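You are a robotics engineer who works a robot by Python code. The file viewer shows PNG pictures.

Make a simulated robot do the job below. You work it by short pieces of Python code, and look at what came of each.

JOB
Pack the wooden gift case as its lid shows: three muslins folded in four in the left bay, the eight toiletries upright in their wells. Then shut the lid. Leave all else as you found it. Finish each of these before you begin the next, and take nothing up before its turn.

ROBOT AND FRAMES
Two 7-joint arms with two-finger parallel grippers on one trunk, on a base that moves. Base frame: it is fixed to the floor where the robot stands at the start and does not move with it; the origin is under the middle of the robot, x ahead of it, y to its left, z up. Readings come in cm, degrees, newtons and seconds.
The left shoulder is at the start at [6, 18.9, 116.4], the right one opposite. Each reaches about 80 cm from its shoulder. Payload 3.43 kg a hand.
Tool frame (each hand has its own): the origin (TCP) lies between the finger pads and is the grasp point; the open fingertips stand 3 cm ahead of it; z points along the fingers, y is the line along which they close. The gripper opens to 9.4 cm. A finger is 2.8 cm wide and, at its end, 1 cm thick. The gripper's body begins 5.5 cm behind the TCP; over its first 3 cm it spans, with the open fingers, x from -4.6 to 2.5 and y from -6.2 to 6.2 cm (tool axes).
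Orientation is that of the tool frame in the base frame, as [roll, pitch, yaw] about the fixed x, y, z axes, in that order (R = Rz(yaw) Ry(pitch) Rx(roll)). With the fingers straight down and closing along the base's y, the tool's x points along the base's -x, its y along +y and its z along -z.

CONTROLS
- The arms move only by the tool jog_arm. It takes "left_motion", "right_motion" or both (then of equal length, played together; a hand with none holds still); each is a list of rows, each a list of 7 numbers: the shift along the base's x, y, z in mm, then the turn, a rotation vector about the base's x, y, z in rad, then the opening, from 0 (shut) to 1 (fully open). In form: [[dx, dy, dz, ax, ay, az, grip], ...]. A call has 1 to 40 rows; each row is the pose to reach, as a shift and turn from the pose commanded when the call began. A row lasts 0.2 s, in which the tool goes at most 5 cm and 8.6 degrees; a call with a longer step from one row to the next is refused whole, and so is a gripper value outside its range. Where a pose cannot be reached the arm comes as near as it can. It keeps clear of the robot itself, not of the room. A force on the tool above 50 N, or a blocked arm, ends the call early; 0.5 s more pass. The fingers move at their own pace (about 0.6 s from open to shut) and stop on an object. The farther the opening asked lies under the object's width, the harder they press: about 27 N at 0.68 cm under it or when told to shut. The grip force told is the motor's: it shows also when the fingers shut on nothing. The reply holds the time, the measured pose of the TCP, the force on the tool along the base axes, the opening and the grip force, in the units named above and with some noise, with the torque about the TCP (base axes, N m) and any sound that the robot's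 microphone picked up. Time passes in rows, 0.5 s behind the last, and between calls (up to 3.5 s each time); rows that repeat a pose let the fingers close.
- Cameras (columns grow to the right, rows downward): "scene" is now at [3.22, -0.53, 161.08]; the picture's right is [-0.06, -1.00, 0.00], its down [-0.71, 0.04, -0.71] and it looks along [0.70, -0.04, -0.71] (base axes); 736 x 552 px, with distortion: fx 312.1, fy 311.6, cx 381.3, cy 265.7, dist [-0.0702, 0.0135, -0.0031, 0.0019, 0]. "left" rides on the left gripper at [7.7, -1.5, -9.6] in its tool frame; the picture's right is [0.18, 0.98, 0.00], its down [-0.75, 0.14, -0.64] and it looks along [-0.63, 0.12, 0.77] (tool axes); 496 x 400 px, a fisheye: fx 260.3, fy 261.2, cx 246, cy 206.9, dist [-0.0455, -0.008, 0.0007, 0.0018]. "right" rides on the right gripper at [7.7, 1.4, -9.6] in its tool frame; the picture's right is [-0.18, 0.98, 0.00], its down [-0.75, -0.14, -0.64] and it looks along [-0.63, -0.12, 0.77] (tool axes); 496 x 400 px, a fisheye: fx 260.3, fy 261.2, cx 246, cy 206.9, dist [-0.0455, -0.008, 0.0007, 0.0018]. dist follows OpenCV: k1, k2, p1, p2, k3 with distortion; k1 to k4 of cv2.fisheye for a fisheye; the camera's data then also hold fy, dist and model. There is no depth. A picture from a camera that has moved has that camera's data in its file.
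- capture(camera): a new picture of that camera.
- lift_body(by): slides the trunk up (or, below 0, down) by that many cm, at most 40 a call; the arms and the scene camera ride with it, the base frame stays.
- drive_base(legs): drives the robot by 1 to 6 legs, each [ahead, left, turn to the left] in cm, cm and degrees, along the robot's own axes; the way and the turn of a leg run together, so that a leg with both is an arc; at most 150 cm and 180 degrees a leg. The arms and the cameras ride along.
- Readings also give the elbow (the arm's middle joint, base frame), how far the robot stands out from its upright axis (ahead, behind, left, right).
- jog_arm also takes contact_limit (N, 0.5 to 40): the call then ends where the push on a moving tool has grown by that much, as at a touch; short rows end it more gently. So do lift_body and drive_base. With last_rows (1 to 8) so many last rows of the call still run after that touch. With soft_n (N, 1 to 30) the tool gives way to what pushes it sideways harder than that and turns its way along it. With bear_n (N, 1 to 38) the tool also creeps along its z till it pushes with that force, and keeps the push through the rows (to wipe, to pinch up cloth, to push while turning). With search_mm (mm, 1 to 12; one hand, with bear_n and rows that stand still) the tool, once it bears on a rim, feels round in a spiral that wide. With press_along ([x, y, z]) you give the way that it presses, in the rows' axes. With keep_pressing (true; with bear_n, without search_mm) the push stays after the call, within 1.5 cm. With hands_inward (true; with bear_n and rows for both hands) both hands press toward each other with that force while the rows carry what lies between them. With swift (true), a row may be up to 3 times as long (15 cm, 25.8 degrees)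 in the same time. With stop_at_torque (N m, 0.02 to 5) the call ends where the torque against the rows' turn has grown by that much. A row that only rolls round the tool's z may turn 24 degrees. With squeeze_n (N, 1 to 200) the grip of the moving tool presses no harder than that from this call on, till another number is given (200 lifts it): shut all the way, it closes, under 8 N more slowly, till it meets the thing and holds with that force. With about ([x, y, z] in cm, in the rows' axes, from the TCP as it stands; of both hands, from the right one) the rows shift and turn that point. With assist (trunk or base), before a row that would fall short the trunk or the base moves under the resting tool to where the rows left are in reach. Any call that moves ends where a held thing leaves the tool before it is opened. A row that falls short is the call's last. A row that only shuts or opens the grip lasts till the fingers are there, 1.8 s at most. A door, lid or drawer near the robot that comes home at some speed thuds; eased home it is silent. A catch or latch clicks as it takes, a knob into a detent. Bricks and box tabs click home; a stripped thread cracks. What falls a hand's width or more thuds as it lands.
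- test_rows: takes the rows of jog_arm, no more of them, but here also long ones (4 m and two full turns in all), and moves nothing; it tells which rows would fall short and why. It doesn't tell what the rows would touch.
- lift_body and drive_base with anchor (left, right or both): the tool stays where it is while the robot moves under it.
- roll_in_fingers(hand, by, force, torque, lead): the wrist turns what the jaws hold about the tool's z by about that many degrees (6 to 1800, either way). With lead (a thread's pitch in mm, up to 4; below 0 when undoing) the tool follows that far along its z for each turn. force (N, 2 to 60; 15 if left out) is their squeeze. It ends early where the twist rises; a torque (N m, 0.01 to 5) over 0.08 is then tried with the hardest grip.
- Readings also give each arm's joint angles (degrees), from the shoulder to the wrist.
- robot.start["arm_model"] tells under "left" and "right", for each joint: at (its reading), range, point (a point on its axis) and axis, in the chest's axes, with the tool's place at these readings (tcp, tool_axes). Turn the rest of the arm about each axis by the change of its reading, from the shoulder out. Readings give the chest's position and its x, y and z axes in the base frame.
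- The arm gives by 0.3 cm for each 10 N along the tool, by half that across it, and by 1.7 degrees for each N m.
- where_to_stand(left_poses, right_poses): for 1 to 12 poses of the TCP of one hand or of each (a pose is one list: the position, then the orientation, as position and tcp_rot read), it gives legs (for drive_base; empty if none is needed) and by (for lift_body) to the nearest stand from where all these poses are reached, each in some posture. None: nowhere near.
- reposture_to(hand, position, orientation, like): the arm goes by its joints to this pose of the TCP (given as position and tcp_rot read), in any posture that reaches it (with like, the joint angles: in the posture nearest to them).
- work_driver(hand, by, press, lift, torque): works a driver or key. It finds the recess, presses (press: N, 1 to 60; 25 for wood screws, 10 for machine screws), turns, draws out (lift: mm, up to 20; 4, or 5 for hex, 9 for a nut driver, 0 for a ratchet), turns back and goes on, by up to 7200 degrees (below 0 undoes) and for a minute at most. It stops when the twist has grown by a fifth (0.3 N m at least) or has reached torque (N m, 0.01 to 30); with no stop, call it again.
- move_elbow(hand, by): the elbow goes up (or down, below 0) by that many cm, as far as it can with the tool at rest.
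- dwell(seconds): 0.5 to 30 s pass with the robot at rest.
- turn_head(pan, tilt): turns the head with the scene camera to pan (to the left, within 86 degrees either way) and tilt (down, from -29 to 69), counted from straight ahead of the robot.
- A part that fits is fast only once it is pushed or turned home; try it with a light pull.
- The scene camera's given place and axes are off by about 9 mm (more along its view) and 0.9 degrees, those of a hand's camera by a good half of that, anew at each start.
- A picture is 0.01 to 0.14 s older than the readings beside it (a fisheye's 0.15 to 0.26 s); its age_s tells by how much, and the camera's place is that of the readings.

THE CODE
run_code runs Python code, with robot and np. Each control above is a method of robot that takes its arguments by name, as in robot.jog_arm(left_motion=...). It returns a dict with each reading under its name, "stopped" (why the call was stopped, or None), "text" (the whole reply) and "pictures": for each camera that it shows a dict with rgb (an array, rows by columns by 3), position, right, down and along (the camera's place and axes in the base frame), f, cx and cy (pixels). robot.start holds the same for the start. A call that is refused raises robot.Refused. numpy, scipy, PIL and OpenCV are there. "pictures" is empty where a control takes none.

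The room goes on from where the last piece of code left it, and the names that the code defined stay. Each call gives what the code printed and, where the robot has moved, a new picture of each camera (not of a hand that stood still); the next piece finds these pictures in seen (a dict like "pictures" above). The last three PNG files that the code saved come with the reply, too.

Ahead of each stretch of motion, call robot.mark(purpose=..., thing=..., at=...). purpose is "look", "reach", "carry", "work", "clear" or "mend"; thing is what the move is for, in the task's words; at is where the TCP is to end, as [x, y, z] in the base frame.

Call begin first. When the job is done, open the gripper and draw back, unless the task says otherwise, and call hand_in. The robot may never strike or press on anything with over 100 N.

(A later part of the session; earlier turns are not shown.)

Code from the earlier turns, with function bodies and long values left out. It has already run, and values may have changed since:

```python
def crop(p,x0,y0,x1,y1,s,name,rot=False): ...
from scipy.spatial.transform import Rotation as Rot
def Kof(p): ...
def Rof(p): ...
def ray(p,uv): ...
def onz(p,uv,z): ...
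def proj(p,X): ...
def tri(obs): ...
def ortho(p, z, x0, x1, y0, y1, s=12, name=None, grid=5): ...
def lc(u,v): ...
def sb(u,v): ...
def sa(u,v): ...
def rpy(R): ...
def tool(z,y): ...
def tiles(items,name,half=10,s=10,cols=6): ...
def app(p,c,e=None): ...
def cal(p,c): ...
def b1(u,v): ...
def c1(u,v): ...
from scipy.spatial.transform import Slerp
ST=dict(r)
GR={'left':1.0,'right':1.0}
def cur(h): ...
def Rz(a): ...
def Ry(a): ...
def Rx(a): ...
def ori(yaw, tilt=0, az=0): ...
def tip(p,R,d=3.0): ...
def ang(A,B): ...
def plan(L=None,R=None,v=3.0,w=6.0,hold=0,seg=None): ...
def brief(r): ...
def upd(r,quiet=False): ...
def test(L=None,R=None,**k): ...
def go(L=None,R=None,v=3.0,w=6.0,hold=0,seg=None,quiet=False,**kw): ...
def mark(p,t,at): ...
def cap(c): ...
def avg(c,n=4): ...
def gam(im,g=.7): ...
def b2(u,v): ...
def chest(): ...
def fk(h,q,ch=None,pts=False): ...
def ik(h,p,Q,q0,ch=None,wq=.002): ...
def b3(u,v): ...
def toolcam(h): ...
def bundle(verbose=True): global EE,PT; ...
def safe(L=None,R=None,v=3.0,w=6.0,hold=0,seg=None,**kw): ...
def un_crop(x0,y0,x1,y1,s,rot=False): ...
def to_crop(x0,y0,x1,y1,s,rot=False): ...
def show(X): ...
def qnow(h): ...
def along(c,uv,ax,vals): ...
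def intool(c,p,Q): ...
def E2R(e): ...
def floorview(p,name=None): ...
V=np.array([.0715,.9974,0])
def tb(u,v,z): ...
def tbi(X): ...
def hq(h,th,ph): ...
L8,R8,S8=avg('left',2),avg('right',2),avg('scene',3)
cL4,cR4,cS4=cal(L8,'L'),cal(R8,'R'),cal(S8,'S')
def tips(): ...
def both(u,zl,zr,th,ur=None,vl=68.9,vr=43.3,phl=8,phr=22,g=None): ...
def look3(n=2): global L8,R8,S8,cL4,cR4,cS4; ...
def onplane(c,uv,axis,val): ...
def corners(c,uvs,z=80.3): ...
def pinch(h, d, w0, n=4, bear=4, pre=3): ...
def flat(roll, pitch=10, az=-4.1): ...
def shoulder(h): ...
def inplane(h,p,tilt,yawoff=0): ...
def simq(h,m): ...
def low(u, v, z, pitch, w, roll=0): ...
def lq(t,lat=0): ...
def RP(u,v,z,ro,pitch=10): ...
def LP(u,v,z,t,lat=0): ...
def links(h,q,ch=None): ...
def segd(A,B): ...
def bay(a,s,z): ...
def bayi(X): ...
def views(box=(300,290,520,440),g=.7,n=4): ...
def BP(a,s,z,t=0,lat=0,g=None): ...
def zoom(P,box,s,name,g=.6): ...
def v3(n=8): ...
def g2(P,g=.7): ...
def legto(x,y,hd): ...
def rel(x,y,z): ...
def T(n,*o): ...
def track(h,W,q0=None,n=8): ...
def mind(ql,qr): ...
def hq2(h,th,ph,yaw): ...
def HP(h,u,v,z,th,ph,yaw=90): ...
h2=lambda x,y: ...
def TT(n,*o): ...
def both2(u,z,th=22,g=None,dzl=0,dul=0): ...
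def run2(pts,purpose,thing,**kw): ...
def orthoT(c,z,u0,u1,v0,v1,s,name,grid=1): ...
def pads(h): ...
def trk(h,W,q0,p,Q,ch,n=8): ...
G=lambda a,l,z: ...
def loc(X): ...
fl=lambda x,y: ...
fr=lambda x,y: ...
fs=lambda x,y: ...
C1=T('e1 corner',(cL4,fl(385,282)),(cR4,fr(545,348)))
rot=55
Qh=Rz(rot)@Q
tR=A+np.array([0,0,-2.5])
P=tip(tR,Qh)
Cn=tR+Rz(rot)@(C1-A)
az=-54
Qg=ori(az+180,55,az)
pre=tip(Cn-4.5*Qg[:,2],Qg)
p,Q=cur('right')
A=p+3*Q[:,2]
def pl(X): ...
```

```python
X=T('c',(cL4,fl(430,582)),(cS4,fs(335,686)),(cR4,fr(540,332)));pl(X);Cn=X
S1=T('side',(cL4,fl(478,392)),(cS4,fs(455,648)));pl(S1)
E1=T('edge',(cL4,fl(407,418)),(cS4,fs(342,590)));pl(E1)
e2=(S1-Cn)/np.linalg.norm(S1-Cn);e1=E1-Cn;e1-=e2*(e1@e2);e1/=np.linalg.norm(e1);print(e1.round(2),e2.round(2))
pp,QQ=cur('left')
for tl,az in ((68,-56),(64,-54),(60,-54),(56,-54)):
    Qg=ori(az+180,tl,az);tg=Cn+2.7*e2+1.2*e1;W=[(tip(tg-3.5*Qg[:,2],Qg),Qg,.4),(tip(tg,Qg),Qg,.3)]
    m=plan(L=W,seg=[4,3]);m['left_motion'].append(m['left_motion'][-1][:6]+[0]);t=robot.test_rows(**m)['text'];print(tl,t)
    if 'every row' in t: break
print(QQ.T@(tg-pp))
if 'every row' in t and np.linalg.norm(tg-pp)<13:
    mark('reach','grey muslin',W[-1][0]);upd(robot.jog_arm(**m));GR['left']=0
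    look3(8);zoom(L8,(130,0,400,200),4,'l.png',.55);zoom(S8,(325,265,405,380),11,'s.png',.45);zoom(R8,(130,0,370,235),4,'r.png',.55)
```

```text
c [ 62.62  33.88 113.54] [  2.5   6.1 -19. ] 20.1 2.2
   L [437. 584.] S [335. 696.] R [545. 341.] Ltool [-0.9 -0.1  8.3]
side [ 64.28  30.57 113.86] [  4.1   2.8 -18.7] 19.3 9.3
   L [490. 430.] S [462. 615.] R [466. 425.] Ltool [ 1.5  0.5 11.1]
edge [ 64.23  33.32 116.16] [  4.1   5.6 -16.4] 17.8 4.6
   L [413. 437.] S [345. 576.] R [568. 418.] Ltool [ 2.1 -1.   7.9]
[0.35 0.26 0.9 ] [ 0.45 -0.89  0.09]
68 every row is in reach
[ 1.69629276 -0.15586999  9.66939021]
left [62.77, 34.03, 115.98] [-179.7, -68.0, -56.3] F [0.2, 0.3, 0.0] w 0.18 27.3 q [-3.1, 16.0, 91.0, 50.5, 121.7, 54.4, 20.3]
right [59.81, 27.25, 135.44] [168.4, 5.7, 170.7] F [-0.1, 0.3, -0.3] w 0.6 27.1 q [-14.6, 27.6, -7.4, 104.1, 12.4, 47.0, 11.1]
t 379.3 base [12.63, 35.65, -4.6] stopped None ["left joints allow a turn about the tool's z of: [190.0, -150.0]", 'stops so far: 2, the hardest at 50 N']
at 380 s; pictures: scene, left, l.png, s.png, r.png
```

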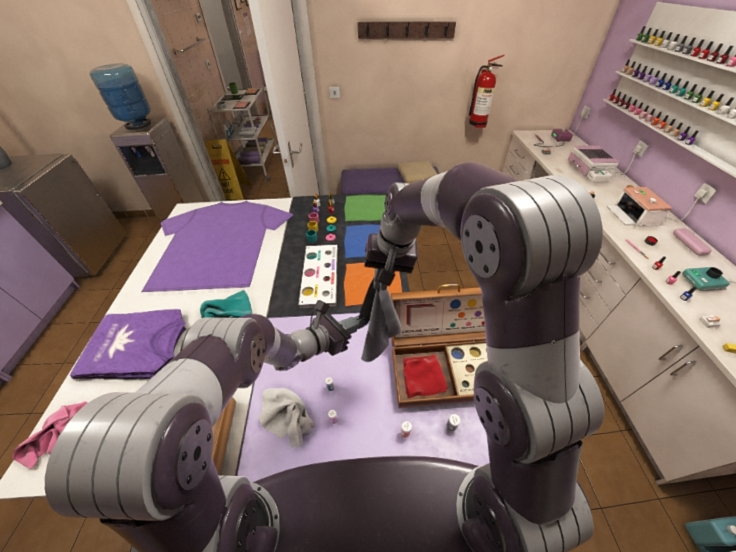

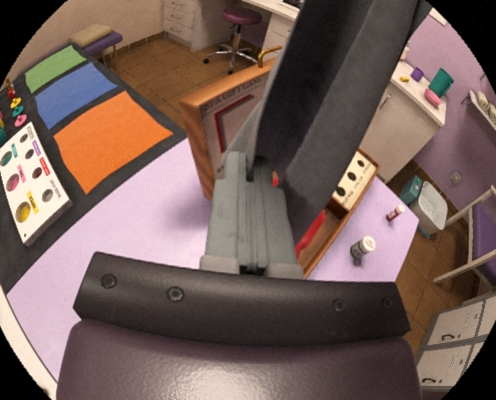

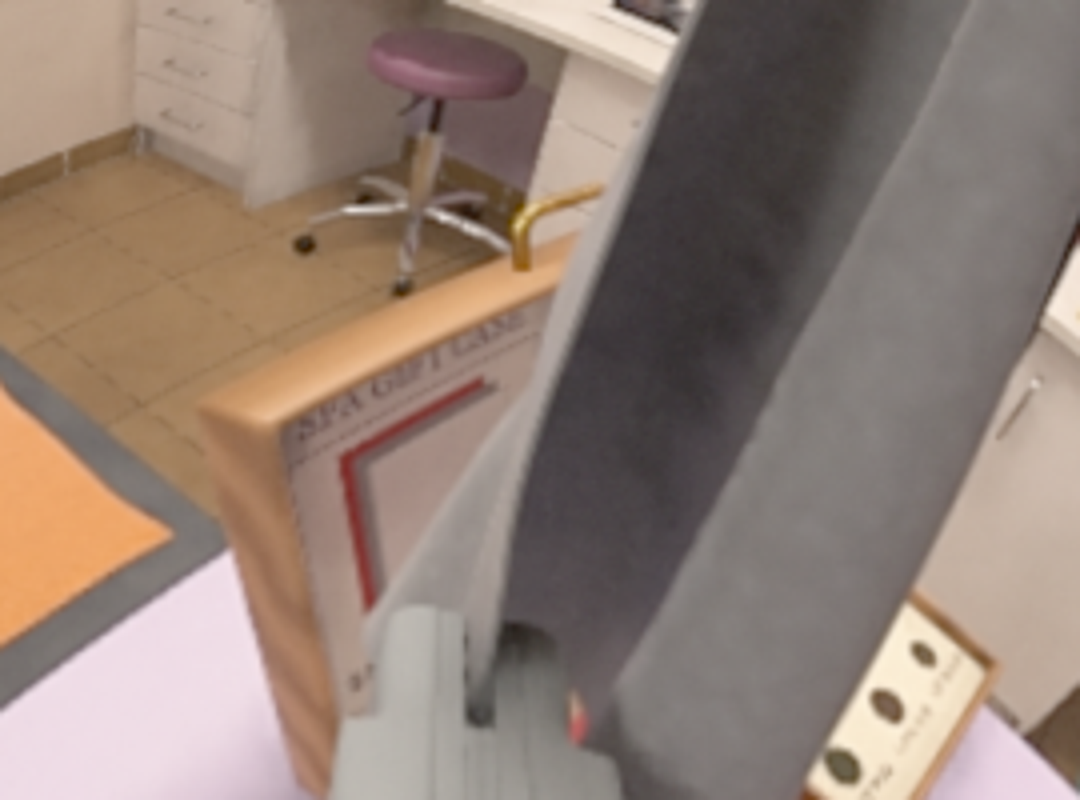

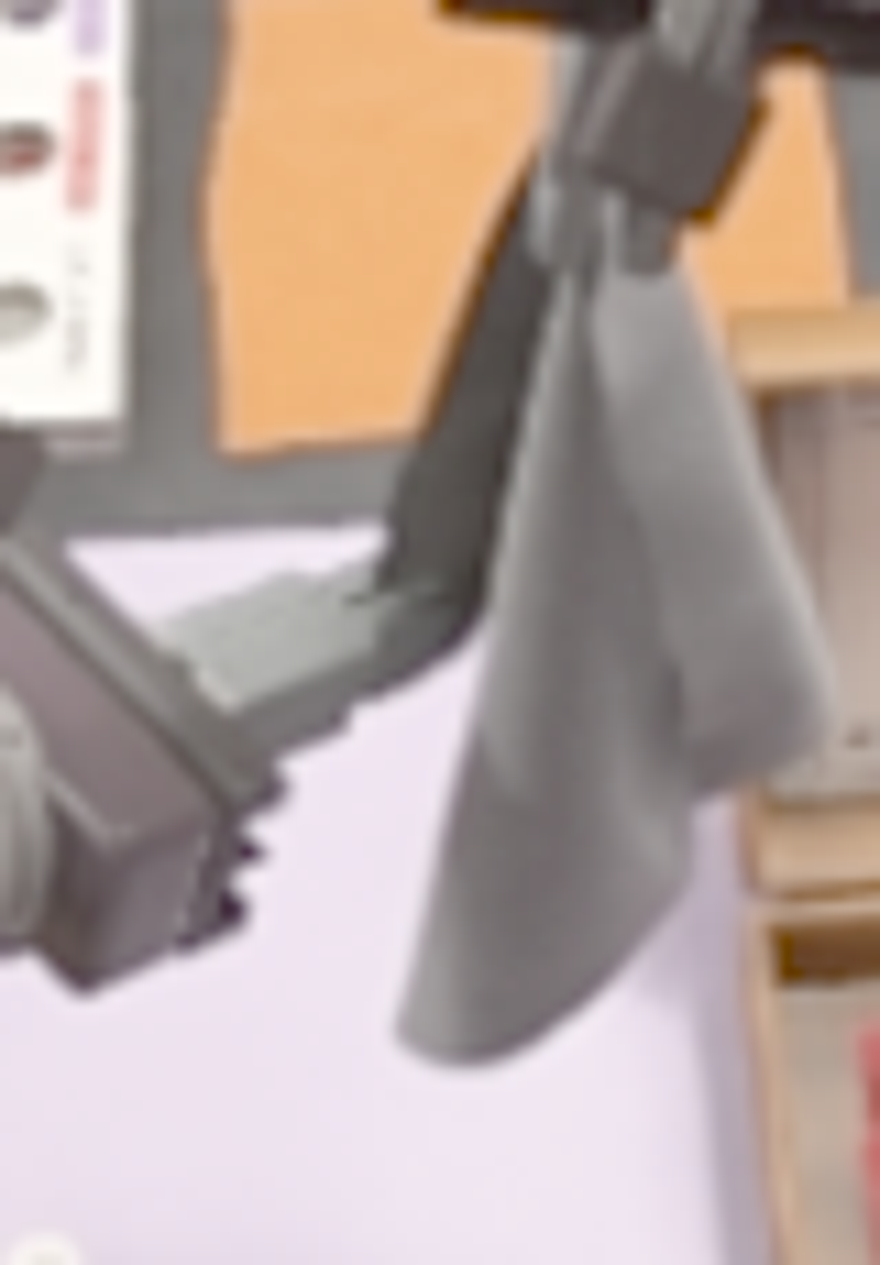

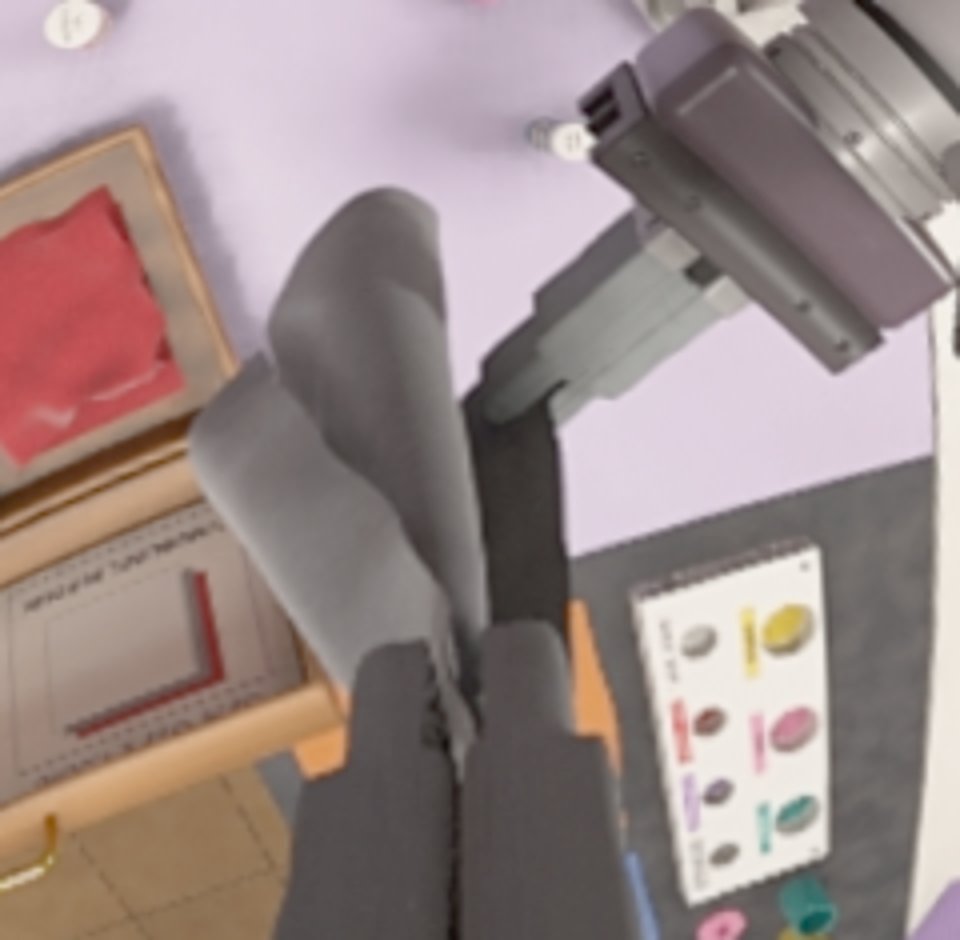

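```python
pl_,Ql_=cur('left');pr,Qr=cur('right');tl0=pl_+3*Ql_[:,2];tr0=pr+3*Qr[:,2]
QL1=hq2('left',22,-4,90);QR1=hq2('right',21,8,90)
tl1=rel(45,11.6,133);tr1=rel(45,-11.6,133)
sL=Slerp([0,1],Rot.from_matrix([Ql_,QL1]));sR=Slerp([0,1],Rot.from_matrix([Qr,QR1]))
def wp(f,tl,tr): a=sL(f).as_matrix();b=sR(f).as_matrix();return (tip(tl,a),a,0),(tip(tr,b),b,0)
W=[wp(.5,np.array([61,39.5,121.5]),np.array([58.5,25,133])),wp(1,tl1,tr1)]
m=plan(L=[w[0] for w in W],R=[w[1] for w in W],v=2,w=6)
sl=simq('left',m);sr=simq('right',m)
def tipsof(m,h):
    p,Q=cur(h);return np.array([p+np.array(r[:3])/10+3*(Rot.from_rotvec(r[3:6]).as_matrix()@Q)[:,2] for r in m[h+'_motion']])
print(np.linalg.norm(tipsof(m,'left')-tipsof(m,'right'),axis=1).round(1))
for a,b in list(zip(sl,sr))[::3]: print(a,b,mind(a[0],b[0])[0])
t=robot.test_rows(**m)['text'];print(t)
if 'every row' in t:
    mark('work','grey muslin',W[-1][0][0]);upd(robot.jog_arm(**m));views((280,230,480,430))
```

```text
[18.5 18.4 18.3 18.2 18.2 18.3 18.4 18.5 18.7 18.9 19.2 19.5 20.  20.6
 21.3 22.1 22.9 23.2]
([-3.0, 15.0, 91.0, 51.0, 120.0, 53.0, 20.0], 0.0) ([-15.0, 28.0, -7.0, 104.0, 12.0, 47.0, 9.0], 0.0) 25.2
([0.0, 2.0, 89.0, 62.0, 108.0, 44.0, 22.0], 0.0) ([-15.0, 25.0, -7.0, 107.0, 9.0, 45.0, -5.0], 0.0) 25.0
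([1.0, -7.0, 82.0, 73.0, 94.0, 35.0, 27.0], 0.0) ([-15.0, 22.0, -6.0, 111.0, 6.0, 41.0, -21.0], 0.0) 24.1
([-0.0, -10.0, 70.0, 85.0, 77.0, 27.0, 37.0], 0.0) ([-14.0, 19.0, -5.0, 115.0, 5.0, 37.0, -38.0], 0.0) 24.2
([-4.0, -7.0, 49.0, 99.0, 51.0, 20.0, 57.0], 0.0) ([-12.0, 16.0, -5.0, 119.0, 5.0, 32.0, -59.0], 0.0) 23.8
([-8.0, -6.0, 33.0, 107.0, 12.0, 23.0, 91.0], 0.0) ([-9.0, 13.0, -4.0, 124.0, 10.0, 27.0, -83.0], 0.0) 24.7
every row is in reach
left [57.3, 43.93, 135.75] [-157.8, -3.6, -95.4] F [0.0, 0.1, -0.4] w 0.18 27.2 q [-11.1, 2.6, 12.5, 117.3, -1.4, 25.1, 102.0]
right [55.44, 20.11, 135.7] [-158.8, 7.2, -91.3] F [0.0, 0.2, -0.7] w 0.6 27.2 q [-7.3, 9.7, 0.0, 124.0, 12.5, 25.1, -94.9]
t 384.3 base [12.63, 35.65, -4.6] stopped None ["left joints allow a turn about the tool's z of: [270.0, -70.0]", "right joints allow a turn about the tool's z of: [260.0, -70.0]", 'stops so far: 2, the hardest at 50 N']
at 385 s; pictures: scene, right, left, l.png, r.png, s.png
```

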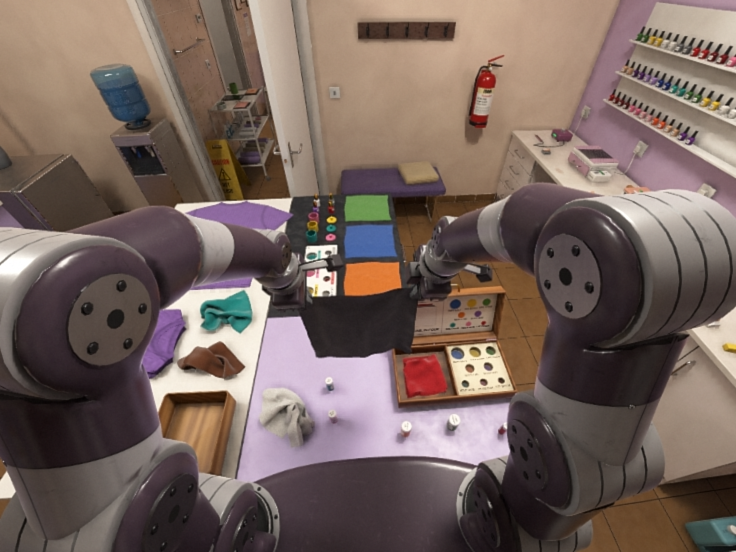

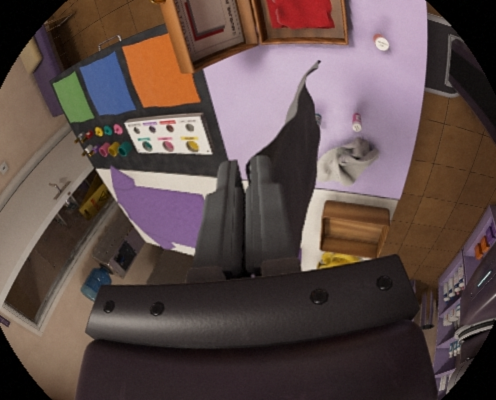

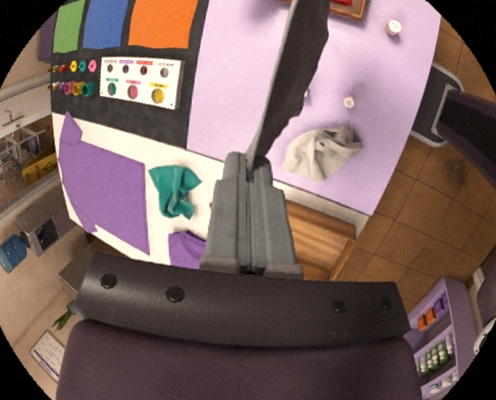

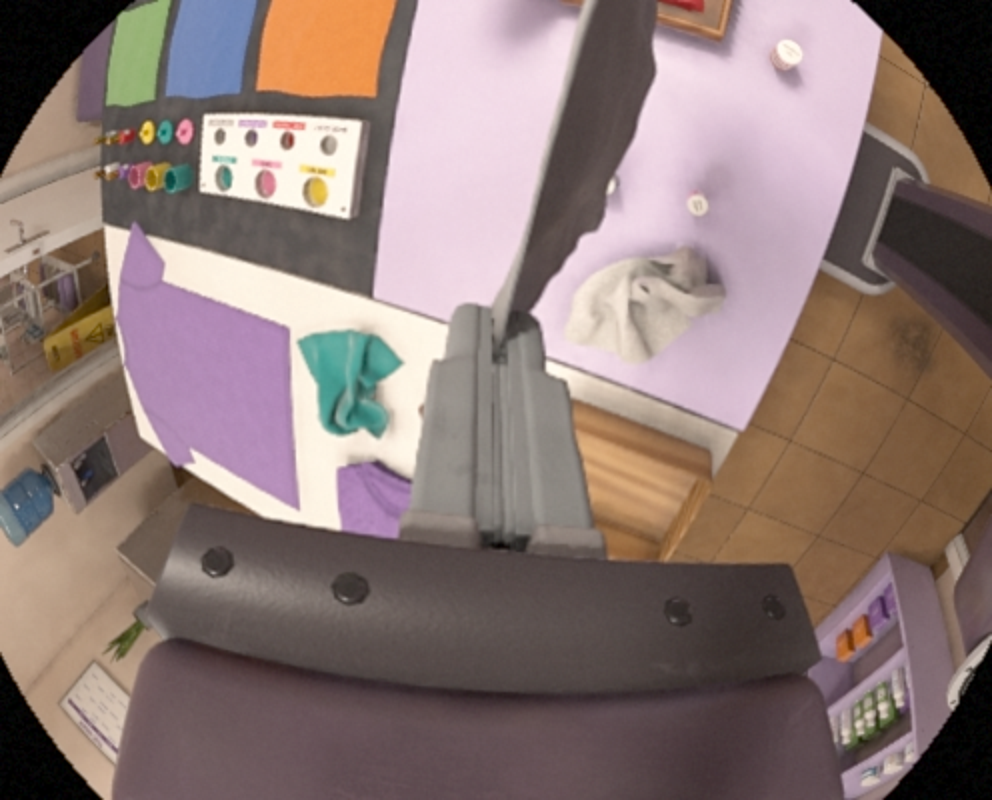

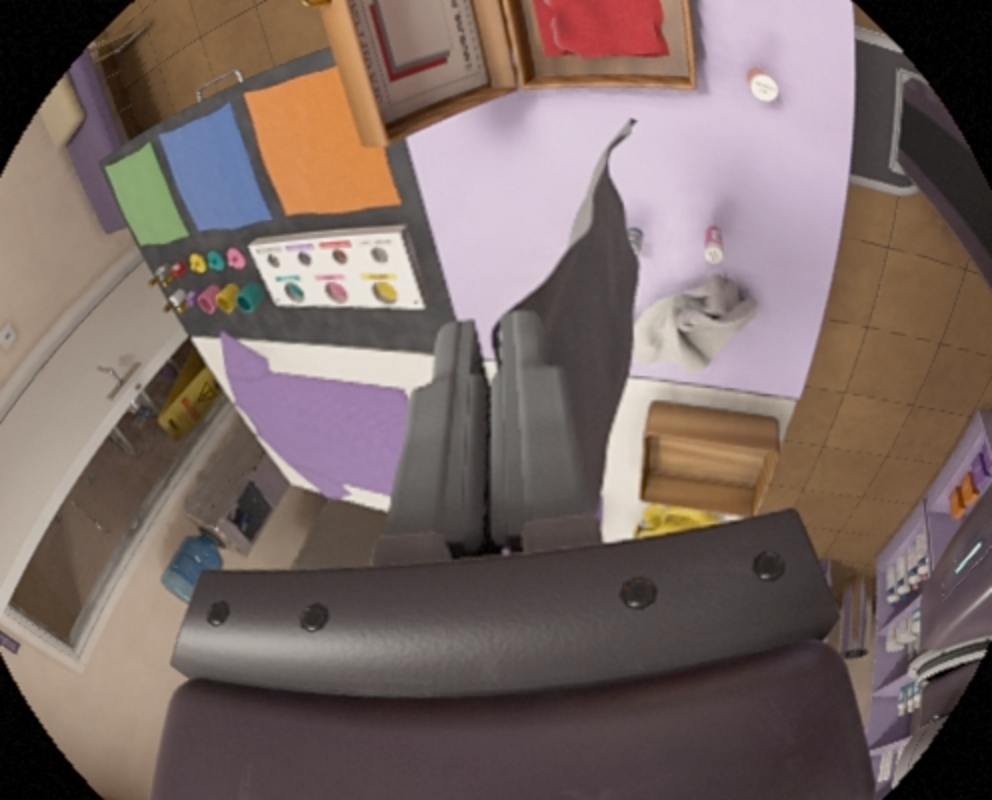

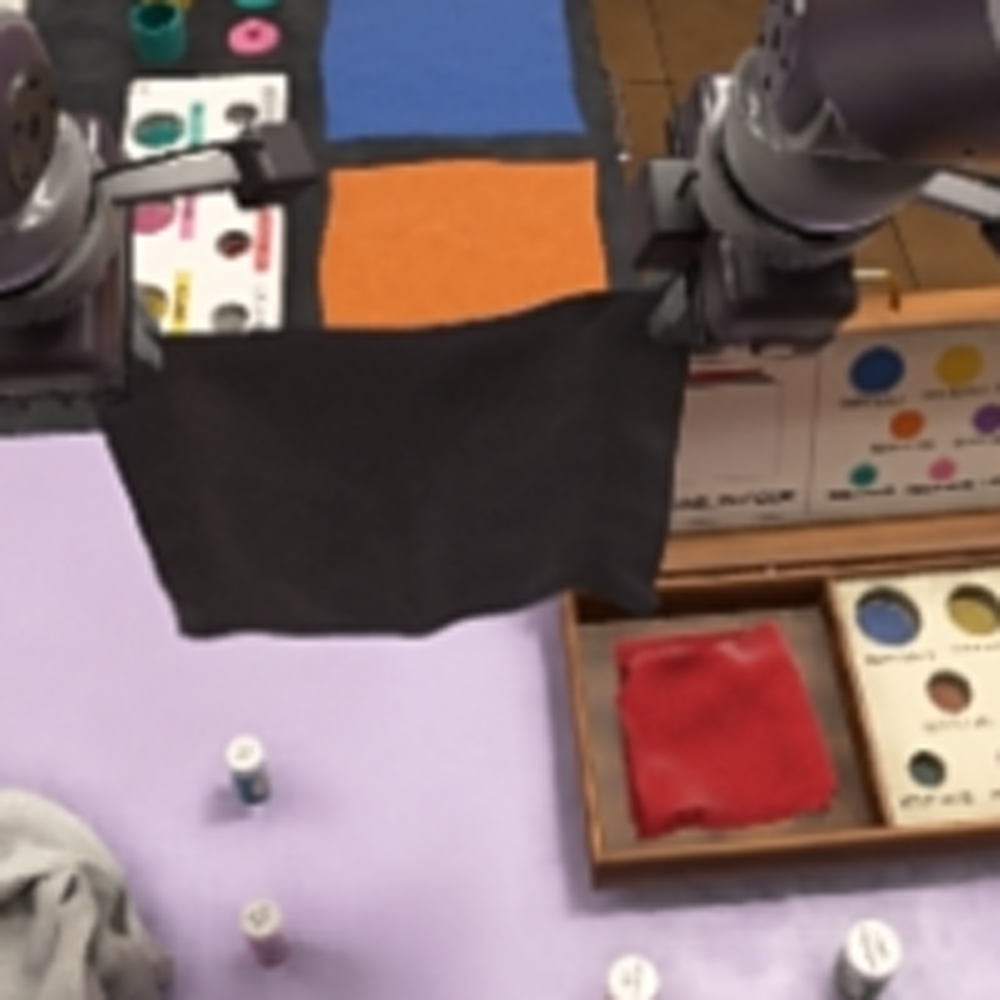

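```python
c0,C=chest()
def chain(h,W,ch,q0):
    q=q0;p,Q=fk(h,q0,ch);out=[]
    for P,R in W:
        q,e=trk(h,[(P,R)],q,p,Q,ch,n=5);p,Q=P,R;out.append((q,e))
    return out
def TP(u,v,z,Q): return (tip(tb(u,v,z),Q),Q)
def show(WL,WR,ch,ql=None,qr=None):
    a=chain('left',WL,ch,qnow('left') if ql is None else ql);b=chain('right',WR,ch,qnow('right') if qr is None else qr)
    for (x,e),(y,f) in zip(a,b): print('  ',x.astype(int),e,y.astype(int),f,segd(links('left',x,ch),links('right',y,ch))[0])
for ub,zc in ((-53,106),(-57,106),(-53,112)):
    b=tb(ub,56.6,0);ch=(np.array([b[0]+.17,b[1],zc]),C);print(ub,zc,b)
    Qg=ori(-4+15+90,62,11);Qs=Rot.from_rotvec(V*np.radians(20)).as_matrix()@ori(-4,58,-94)
    WL=[HP('left',-8,68,19,22,-4),HP('left',10,68,15.2,30,-4),HP('left',.6,68,2.3,25,-4),TP(0,76,10,ori(40,35,-50)),TP(-1,73,7,Qs),TP(-1,66.5,4,Qs)]
    WR=[HP('right',-8,44.5,19,22,8),HP('right',10,44.5,15.2,30,8),HP('right',.6,44.5,2.3,25,8),TP(-.7,64,0,Qg),TP(-5,64,6,Qg),TP(-5,64,6,Qg)]
    show(WL,WR,ch)
print(Qs.round(2))
```

```text
-53 106 [-20.03643906  43.64135699  80.        ]
   [-10   3  12 117   0  25 100] 0 [ -7  10   0 124  13  24 -96] 0 25.6
   [-7 33  8 86  1 23 96] 0 [  -5   39   -3   92   15   22 -100] 0 25.1
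   [-8 28 28 97  9  2 89] 0 [  -6   22   40   88   53    7 -138] 0 25.4
   [16 -2 73 58 48 43 -5] 0 [ -39   14   94   44   35  -37 -108] 0.01 22.5
   [ 15  58 -12 106  57  55 -43] 11.6 [ -44   -7   95   63   43  -38 -112] 0 16.1
   [  9  63 -12 103  62  55 -42] 11.12 [ -44   -7   95   63   43  -38 -112] 0 13.0
-57 106 [-24.02603906  43.92735699  80.        ]
   [ -9  10  11 109   1  28  98] 0 [ -6  16   0 116  13  27 -96] 0 25.7
   [-6 42  5 74  1 29 95] 0 [ -5  47  -5  79  12  29 -97] 0 25.2
   [-7 37 19 92  6  7 92] 0 [  -5   37   20   91   42    9 -128] 0 25.9
   [14 13 56 61 48 42 -4] 0 [ -35   20   94   30   36  -30 -112] 0 21.3
   [ 14  61 -12  98  58  55 -38] 12.78 [ -39   -1   95   52   41  -32 -115] 0 16.0
   [  8  66 -12  95  62  55 -38] 12.3 [ -39   -1   95   52   41  -32 -115] 0 12.4
-53 112 [-20.03643906  43.64135699  80.        ]
   [-10   7  18 119   0  13 101] 0 [  -7   13    8  125   26   13 -109] 0 25.6
   [-7 37 12 86  1 14 95] 0 [  -5   42    3   91   23   15 -109] 0 25.1
   [ -8  41  23  98  -2  -7 100] 0.01 [  -6   21   61   68   60    7 -145] 0 25.3
   [ 16  45  -1 112 -99 -31 135] 0 [ -39   30   91   35   32  -41 -104] 0.01 21.7
   [  20   82  -10   65 -132  -87  149] 0 [ -44    8   95   54   38  -43 -105] 0 21.9
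   [  13   83   -9   68 -127  -80  148] 0 [ -44    8   95   54   38  -43 -105] 0 17.3
[[-0.94 -0.25 -0.24]
 [ 0.07  0.55 -0.83]
 [ 0.34 -0.8  -0.5 ]]
at 385 s; pictures: none, as the robot has not moved
```

```python
for ub,vb,zc in ((-55,66,100),(-60,66,100),(-60,66,104),(-60,72,102)):
    b=tb(ub,vb,0);ch=(np.array([b[0]+.17,b[1],zc]),C);print(ub,vb,zc,b.round(1))
    Qg=ori(-4+15+90,55,11);Qs=Rot.from_rotvec(V*np.radians(15)).as_matrix()@ori(-4+25,55,-69)
    WL=[HP('left',-8,68,19,22,-4),HP('left',10,68,15.2,30,-4),HP('left',.6,68,2.3,25,-4),TP(0,76,10,ori(50,35,-40)),TP(-3,73,7,Qs),TP(-1,66.5,4,Qs)]
    WR=[HP('right',-8,44.5,19,22,8),HP('right',10,44.5,15.2,30,8),HP('right',.6,44.5,2.3,25,8),TP(-.7,63,0,Qg),TP(-5,63,6,Qg),TP(-5,63,6,Qg)]
    show(WL,WR,ch)
print(Qs.round(2))
```

```text
-55 66 100 [-21.4  53.2  80. ]
   [-25   9   6 102  -8  41 120] 0 [  10   10   -5  115   18   41 -113] 0 25.2
   [-17  39   2  70  -8  39 112] 0 [   7   40   -7   82   19   38 -111] 0 26.0
   [-21  30  17  92 -18  16 126] 0 [   8   32    9  103   43   17 -139] 0 24.9
   [-1  4 43 83 46 27 18] 0 [-21 -10  95  60  12 -20 -98] 2.35 21.7
   [  8  40   0 104  68  55 -27] 0.04 [ -24  -18   76   89   17  -23 -101] 0 19.0
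   [ -1  46   1  99  75  50 -27] 0 [ -24  -18   76   89   17  -23 -101] 0 14.2
-60 66 100 [-26.3  53.5  80. ]
   [-22  18   3  93  -6  44 115] 0 [   8   19   -5  103   16   44 -110] 0 24.9
   [-16  54  -5  52  -5  49 108] 0 [   6   52  -10   63   15   47 -106] 0 25.1
   [-18  41  11  82 -11  22 117] 0 [   7   41    4   91   30   22 -125] 0 25.9
   [-1 21 24 83 43 28 21] 0 [-18   0  95  42   9 -12 -98] 0.53 21.8
   [  7  52 -12  98  65  55 -20] 0.98 [ -20  -18   90   64   19  -12 -106] 0 19.3
   [ -1  59 -12  90  69  52 -16] 0.57 [ -20  -18   90   64   19  -12 -106] 0 14.7
-60 66 104 [-26.3  53.5  80. ]
   [-22  18   8  95  -7  37 117] 0 [   8   21   -4  107   19   36 -114] 0 24.9
   [-16  54  -1  55  -6  42 109] 0 [   6   54   -9   67   17   40 -109] 0 25.2
   [-18  44  14  80 -13  18 120] 0 [   7   45    6   91   38   18 -134] 0 25.7
   [-1 19 39 73 47 26 16] 0 [-18   9  95  38   7 -17 -95] 1.68 21.9
   [  7  57 -10  96  67  55 -24] 0.25 [ -20  -13   95   59   14  -16 -100] 0 19.2
   [ -1  63 -10  89  72  51 -22] 0 [ -20  -13   95   59   14  -16 -100] 0 14.6
-60 72 102 [-25.9  59.5  80. ]
   [-29  23   4  88 -10  44 125] 0 [  17   22   -5  102   21   44 -122] 0 25.4
   [-22  62  -7  43  -9  53 115] 0 [  12   56  -10   61   19   48 -115] 0 24.7
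   [-25  47  10  75 -16  25 128] 0 [  14   45    5   88   36   25 -137] 0 24.9
   [-9 23 28 80 41 23 29] 0 [  -9    4   95   33   78    4 -172] 4.31 19.8
   [  0  31  38  64  65  54 -12] 0 [ -11  -18   95   54   79    3 -172] 4.31 18.1
   [-8 41 35 57 68 50 -8] 0 [ -11  -18   95   54   79    3 -172] 3.79 12.9
[[-0.9  -0.41  0.13]
 [-0.36  0.55 -0.75]
 [ 0.23 -0.73 -0.64]]
at 385 s; pictures: none, as the robot has not moved
```

```python
def rowsof(h,W,off=0):
    p,Q=cur(h);return [[*((np.array(w[0])+off-p)*10).round(1).tolist(),*Rot.from_matrix(w[1]@Q.T).as_rotvec().round(4).tolist(),0] for w in W]
for ub,vb,zc in ((-55,64,101),(-58,64,104),(-54,64,106)):
    b=tb(ub,vb,0);off=c0-np.array([b[0]+.17,b[1],zc])
    Qg=ori(-4+18+90,55,14);Qs=Rot.from_rotvec(V*np.radians(15)).as_matrix()@ori(-4+25,53,-69)
    WL=[HP('left',-8,68,19,22,-4),HP('left',10,68,15.2,30,-4),HP('left',.6,68,2.3,25,-4),TP(0,76,10,ori(50,35,-40)),TP(-3,72,7,Qs),TP(-1,66.5,4,Qs)]
    WR=[HP('right',-8,44.5,19,22,8),HP('right',10,44.5,15.2,30,8),HP('right',.6,44.5,2.3,25,8),TP(-.7,62,0,Qg),TP(-5,62,6,Qg),TP(-5,62,6,Qg)]
    print(ub,vb,zc,robot.test_rows(left_motion=rowsof('left',WL,off),right_motion=rowsof('right',WR,off))['text'])
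```

```text
-55 64 101 right hand would fall short: row 4, 5, 6 (row 4: joint 3, 7 at its end (1 is at the shoulder); short by 6.9 cm and 14.0 degrees; another posture of the arm reaches the last pose; with assist the robot looks for a place from which the rows are in reach)
-58 64 104 right hand would fall short: row 4, 5, 6 (row 4: joint 3, 7 at its end (1 is at the shoulder); short by 6.8 cm and 13.0 degrees; another posture of the arm reaches the last pose; with assist the robot looks for a place from which the rows are in reach)
-54 64 106 right hand would fall short: row 4, 5, 6 (row 4: joint 3, 7 at its end (1 is at the shoulder); short by 9.7 cm and 18.0 degrees; another posture of the arm reaches the last pose; with assist the robot looks for a place from which the rows are in reach)
at 385 s; pictures: scene
```

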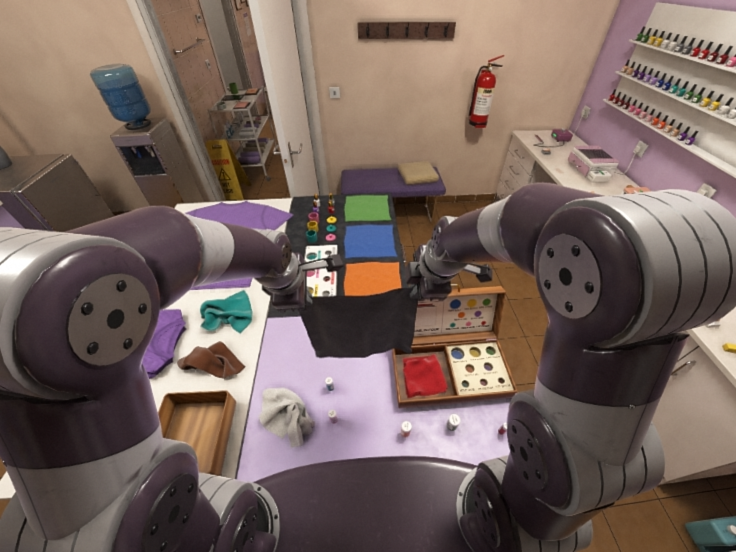

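```python
for ub,vb,zc,t0,t1,t2 in ((-55,64,101,22,30,25),(-55,64,105,22,30,25),(-56,64,96,32,42,40),(-57,64,92,38,48,45)):
    b=tb(ub,vb,0);off=c0-np.array([b[0]+.17,b[1],zc])
    Qg=ori(-4+19+90,52,15);Qs=Rot.from_rotvec(V*np.radians(15)).as_matrix()@ori(-4+25,53,-69)
    WL=[HP('left',-8,68,19,t0,-4),HP('left',10,68,15.2,t1,-4),HP('left',.6,68,2.3,t2,-4),TP(-2,72,7,ori(70,35,-20)),TP(0,76,10,ori(50,35,-40)),TP(-3,72,7,Qs),TP(-3,72,7,Qs),TP(-1,66.5,4,Qs)]
    WR=[HP('right',-8,44.5,19,t0,8),HP('right',10,44.5,15.2,t1,8),HP('right',.6,44.5,2.3,t2,8),TP(-3,47,6,ori(90,t2,-2)),TP(-5,61,4,ori(104,t2+3,14)),TP(-.7,62,0,Qg),TP(-5,62,6,Qg),TP(-5,62,6,Qg)]
    print(ub,vb,zc,robot.test_rows(left_motion=rowsof('left',WL,off),right_motion=rowsof('right',WR,off))['text'])
    show(WL,WR,(c0-off,C))
```

```text
-55 64 101 left hand would fall short: row 6 (row 6: joint 6 at its end (1 is at the shoulder); short by 0.3 cm and 2.0 degrees; another posture of the arm reaches the last pose; with assist the robot looks for a place from which the rows are in reach)
   [-22   8   7 105  -7  38 116] 0 [   6   10   -5  117   17   38 -110] 0 24.9
   [-15  38   2  73  -7  36 109] 0 [   4   40   -7   83   18   35 -109] 0 25.3
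   [-18  31  17  94 -17  14 123] 0 [   5   32   12  102   45   15 -139] 0 25.2
   [-11  27   1 121 -31  -4 118] 0.01 [ -3  26   4 115  -1  10 -91] 0 26.8
   [   2   34  -12  120 -113  -23  172] 0.49 [-21  24  14 111 -17   4 -71] 0 20.0
   [   9   47  -12  109 -114  -54  154] 0 [-20  36  18 115   0 -41 -90] 0.01 20.1
   [   9   47  -12  109 -114  -54  154] 0 [-23  22  17 127   4 -38 -91] 0 19.9
   [   1   53  -11  104 -108  -50  154] 0 [-23  22  17 127   4 -38 -91] 0 15.5
-55 64 105 every row is in reach
   [-22   9  10 108  -9  31 118] 0 [   6   12    0  119   21   30 -115] 0 25.1
   [-15  40   4  76  -8  30 110] 0 [   4   42   -3   85   21   29 -113] 0 25.4
   [-18  33  23  90 -25   9 131] 0 [   5   31   24   94   57   12 -152] 0 25.2
   [-11   9  45  94 -40  -4 126] 0 [ -3  31   5 116  -2   3 -89] 0.01 26.7
   [   2   31    4  111 -103  -21  161] 0 [-21  15  42  93 -22   3 -66] 0 20.6
   [   9   44    5  100 -111  -53  148] 0 [-20  28  46  94   0 -40 -90] 0 20.0
   [   9   44    5  100 -111  -53  148] 0 [-23  13  45 108   4 -38 -91] 0 19.5
   [   1   50    5   95 -105  -49  149] 0 [-23  13  45 108   4 -38 -91] 0 15.2
-56 64 96 left hand would fall short: row 6, 7, 8 (row 6: joint 6 at its end (1 is at the shoulder); short by 0.6 cm and 4.0 degrees; another posture of the arm reaches the last pose; with assist the robot looks for a place from which the rows are in reach)
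   [-24   2   7 106 -15  35 123] 0 [   7    4   -5  118   21   34 -114] 0 25.1
   [-16  30   5  79 -17  25 118] 0 [   4   33   -6   90   29   24 -120] 0 25.0
   [-20   3  56  76 -60  11 165] 0 [   6    1   55   82   77   12 -172] 0 25.7
   [-11  11  21 104  16   9  71] 0.01 [  -3   -1   38  103   75    0 -167] 0 26.6
   [ 2  8 31 87 41 32 22] 0 [ -21  -13   64   86   75   -1 -163] 0 21.1
   [  8  41 -12 108  62  55 -18] 1.22 [-19 -13  90  60  -1  -9 -89] 0.04 19.9
   [  8  42 -12 108  62  55 -18] 1.22 [-22 -18  68  90  10 -11 -98] 0 19.3
   [  1  48 -12 101  65  53 -16] 0.79 [-22 -18  68  90  10 -11 -98] 0 15.8
-57 64 92 left hand would fall short: row 6, 7, 8 (row 6: joint 6 at its end (1 is at the shoulder); short by 1.2 cm and 8.0 degrees; another posture of the arm reaches the last pose; with assist the robot looks for a place from which the rows are in reach)
   [-24   0   4 106 -20  35 126] 0 [   7    2   -7  117   23   34 -116] 0 25.5
   [-16  28   4  79 -23  22 123] 0 [   5   30   -5   89   33   22 -125] 0 26.0
   [-20  -2  57  76 -66  12 170] 0 [   6   -5   58   80   78   13 -172] 0 25.7
   [-11  14  10 105  10  16  77] 0.01 [  -3   -5   38  102   75    0 -167] 0 26.4
   [ 2 16 11 93 36 36 28] 0 [ -20  -18   65   86   69   -1 -158] 0.01 22.6
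   [  7  38 -12 106  60  55 -12] 2.54 [-19 -11  77  68  -6  -6 -85] 0.04 18.4
   [  7  38 -12 106  60  55 -12] 2.54 [ -21  -18   61   90   15   -5 -104] 0 18.7
   [  1  45 -12  98  61  55  -9] 2.08 [ -21  -18   61   90   15   -5 -104] 0 15.6
at 385 s; pictures: scene
```

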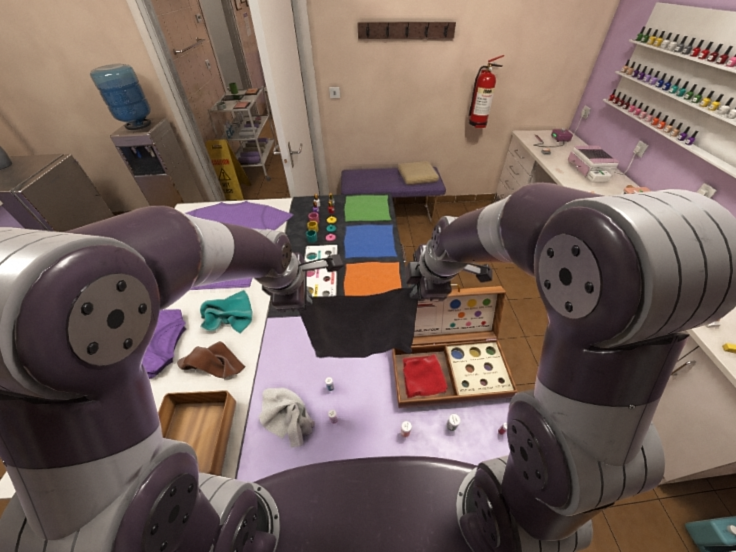

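```python
b=tb(-55,64,0)
mark('carry','grey muslin',tb(-10,75,18))
upd(robot.drive_base(legs=[legto(b[0],b[1],-4.1)]),True)
upd(robot.lift_body(by=105-ST['chest position'][2]))
tips();views((250,230,510,450))
```

```text
left [23.62, 60.28, 100.68] [-157.8, -3.6, -94.9] F [-0.2, 0.4, -0.3] w 0.18 26.8 q [-11.0, 2.5, 12.6, 117.0, -1.2, 25.4, 101.8]
right [21.99, 36.43, 100.64] [-158.8, 7.3, -90.9] F [0.3, 0.2, -0.2] w 0.6 26.9 q [-7.2, 9.6, -0.1, 123.9, 12.4, 25.2, -94.8]
t 392.8 base [-21.24, 51.54, -4.4] stopped None ['stops so far: 2, the hardest at 50 N']
left tip [-9.5 76.1 17.9]
right tip [-9.5 52.8 17.9]
at 393 s; pictures: scene, right, left, l.png, r.png, s.png
```

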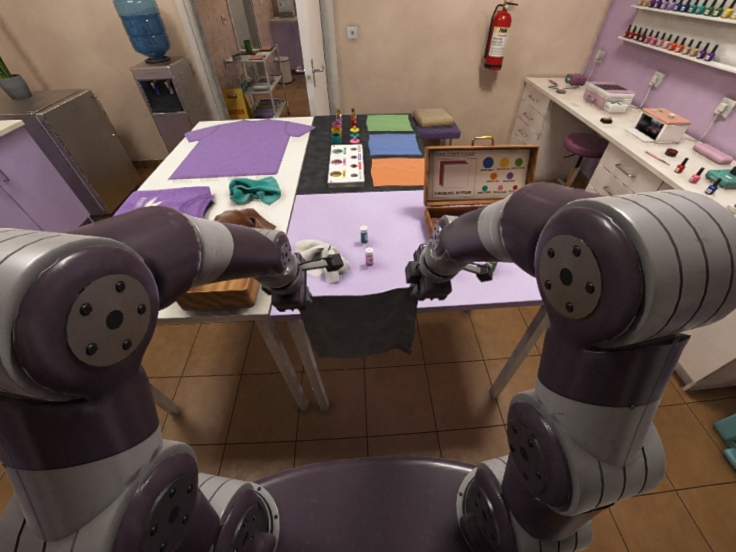

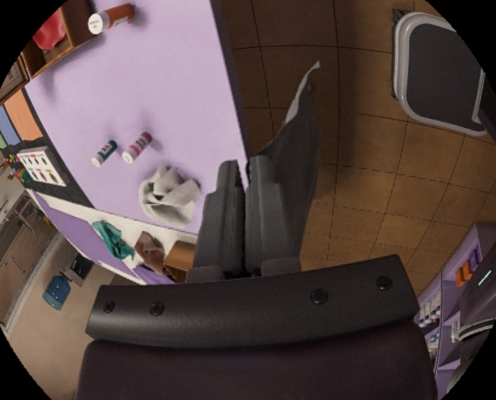

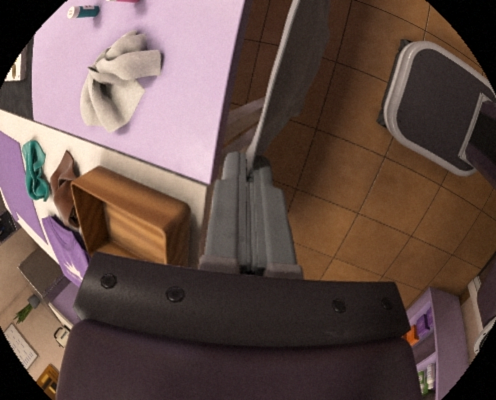

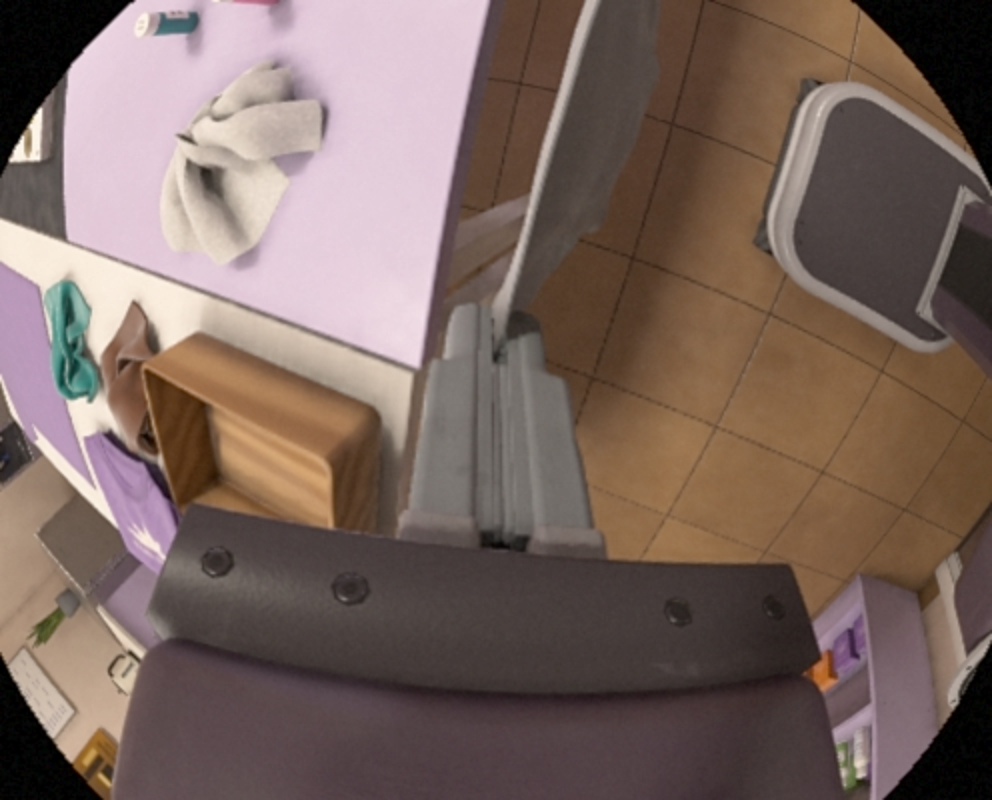

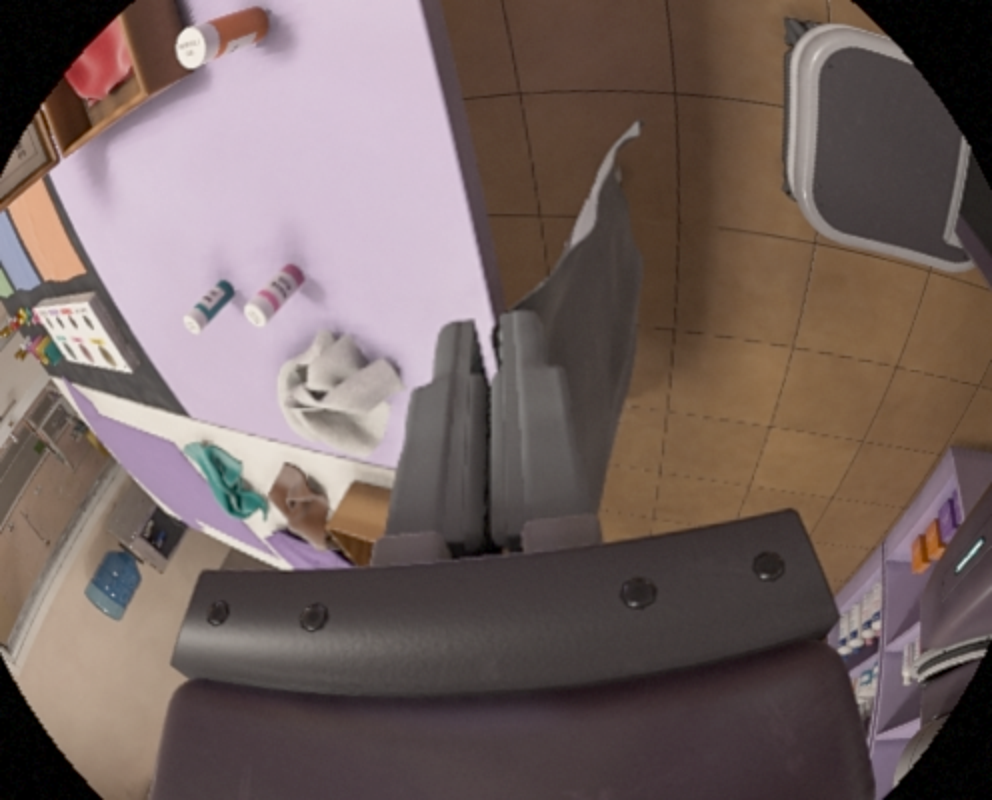

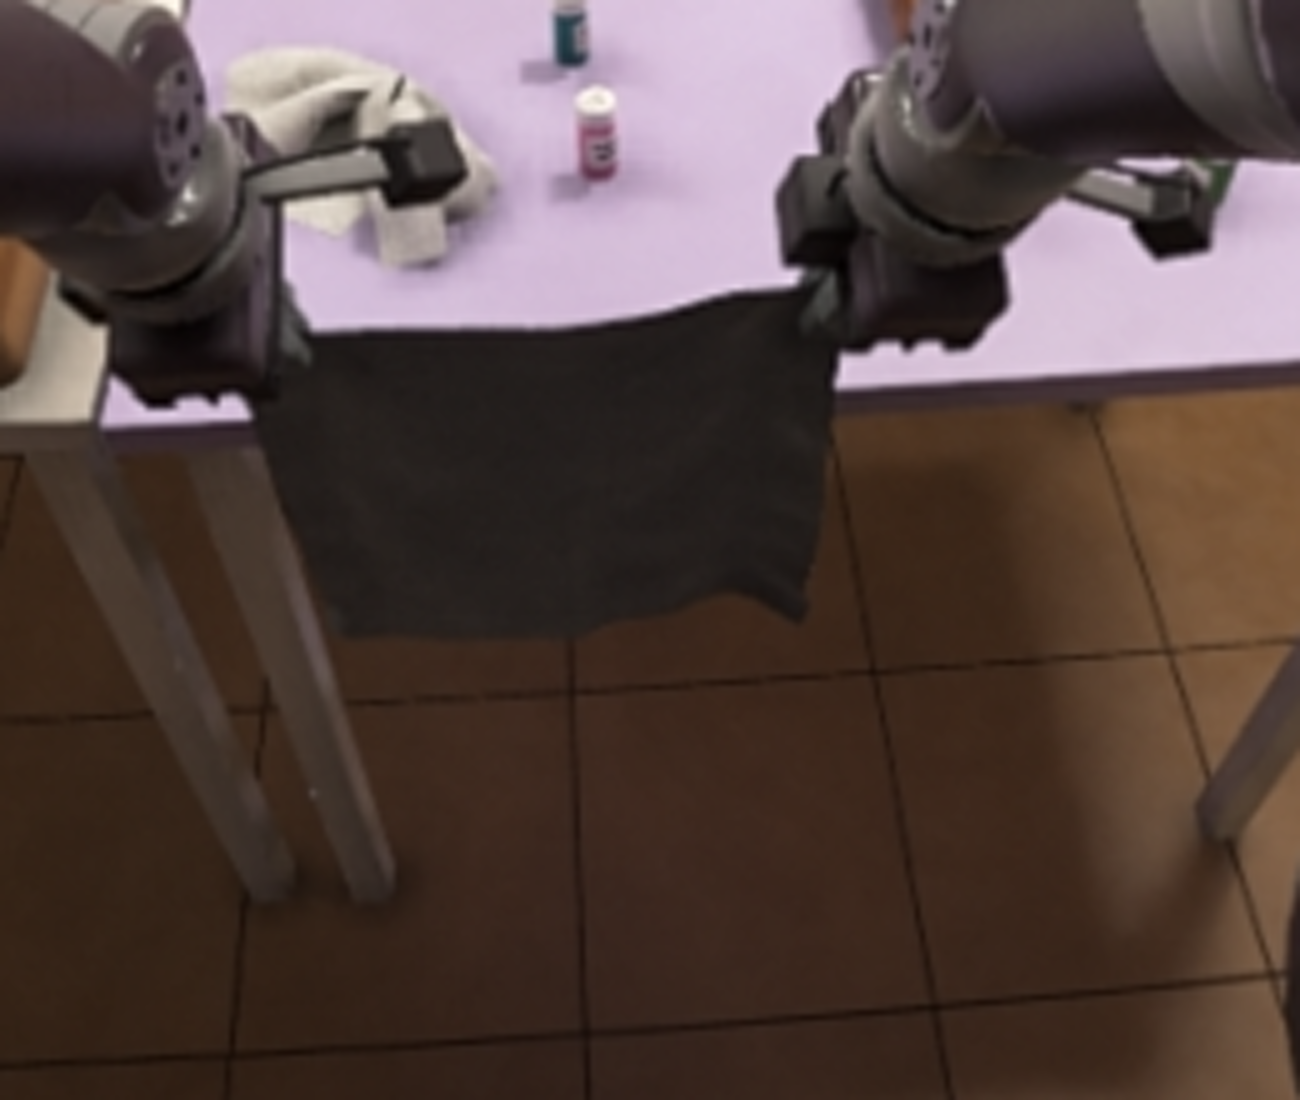

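```python
for c,uv in ((cR4,(210,2)),(cR4,(226,70)),(cR4,(243,140)),(cL4,(244,3)),(cL4,(226,90)),(cL4,(210.5,182))): print(tbi(onz(c,uv,80)))
fs=lambda x,y:(250+(x+.5)/5-.5,230+(y+.5)/5-.5)
TT('hem R',(cR4,(319,62)),(cS4,fs(803,622)))
TT('hem L',(cL4,(299,115)),(cS4,fs(340,635)))
print(onplane(cS4,fs(803,622),'u',-9.5),onplane(cS4,fs(340,635),'u',-9.5))
```

```text
[-0.8 42.9  0. ]
[-0.7 52.1  0. ]
[-0.9 62.8  0. ]
[ 0.2 63.3  0. ]
[ 0.1 75.4  0. ]
[ 0.2 89.3  0. ]
hem R [-11.5  52.7  -4.7] 1.0
hem L [-8.7 77.6 -8.6] 1.2
[-9.5 52.  -8.7] [-9.5 77.2 -7.1]
at 393 s; pictures: none, as the robot has not moved
```

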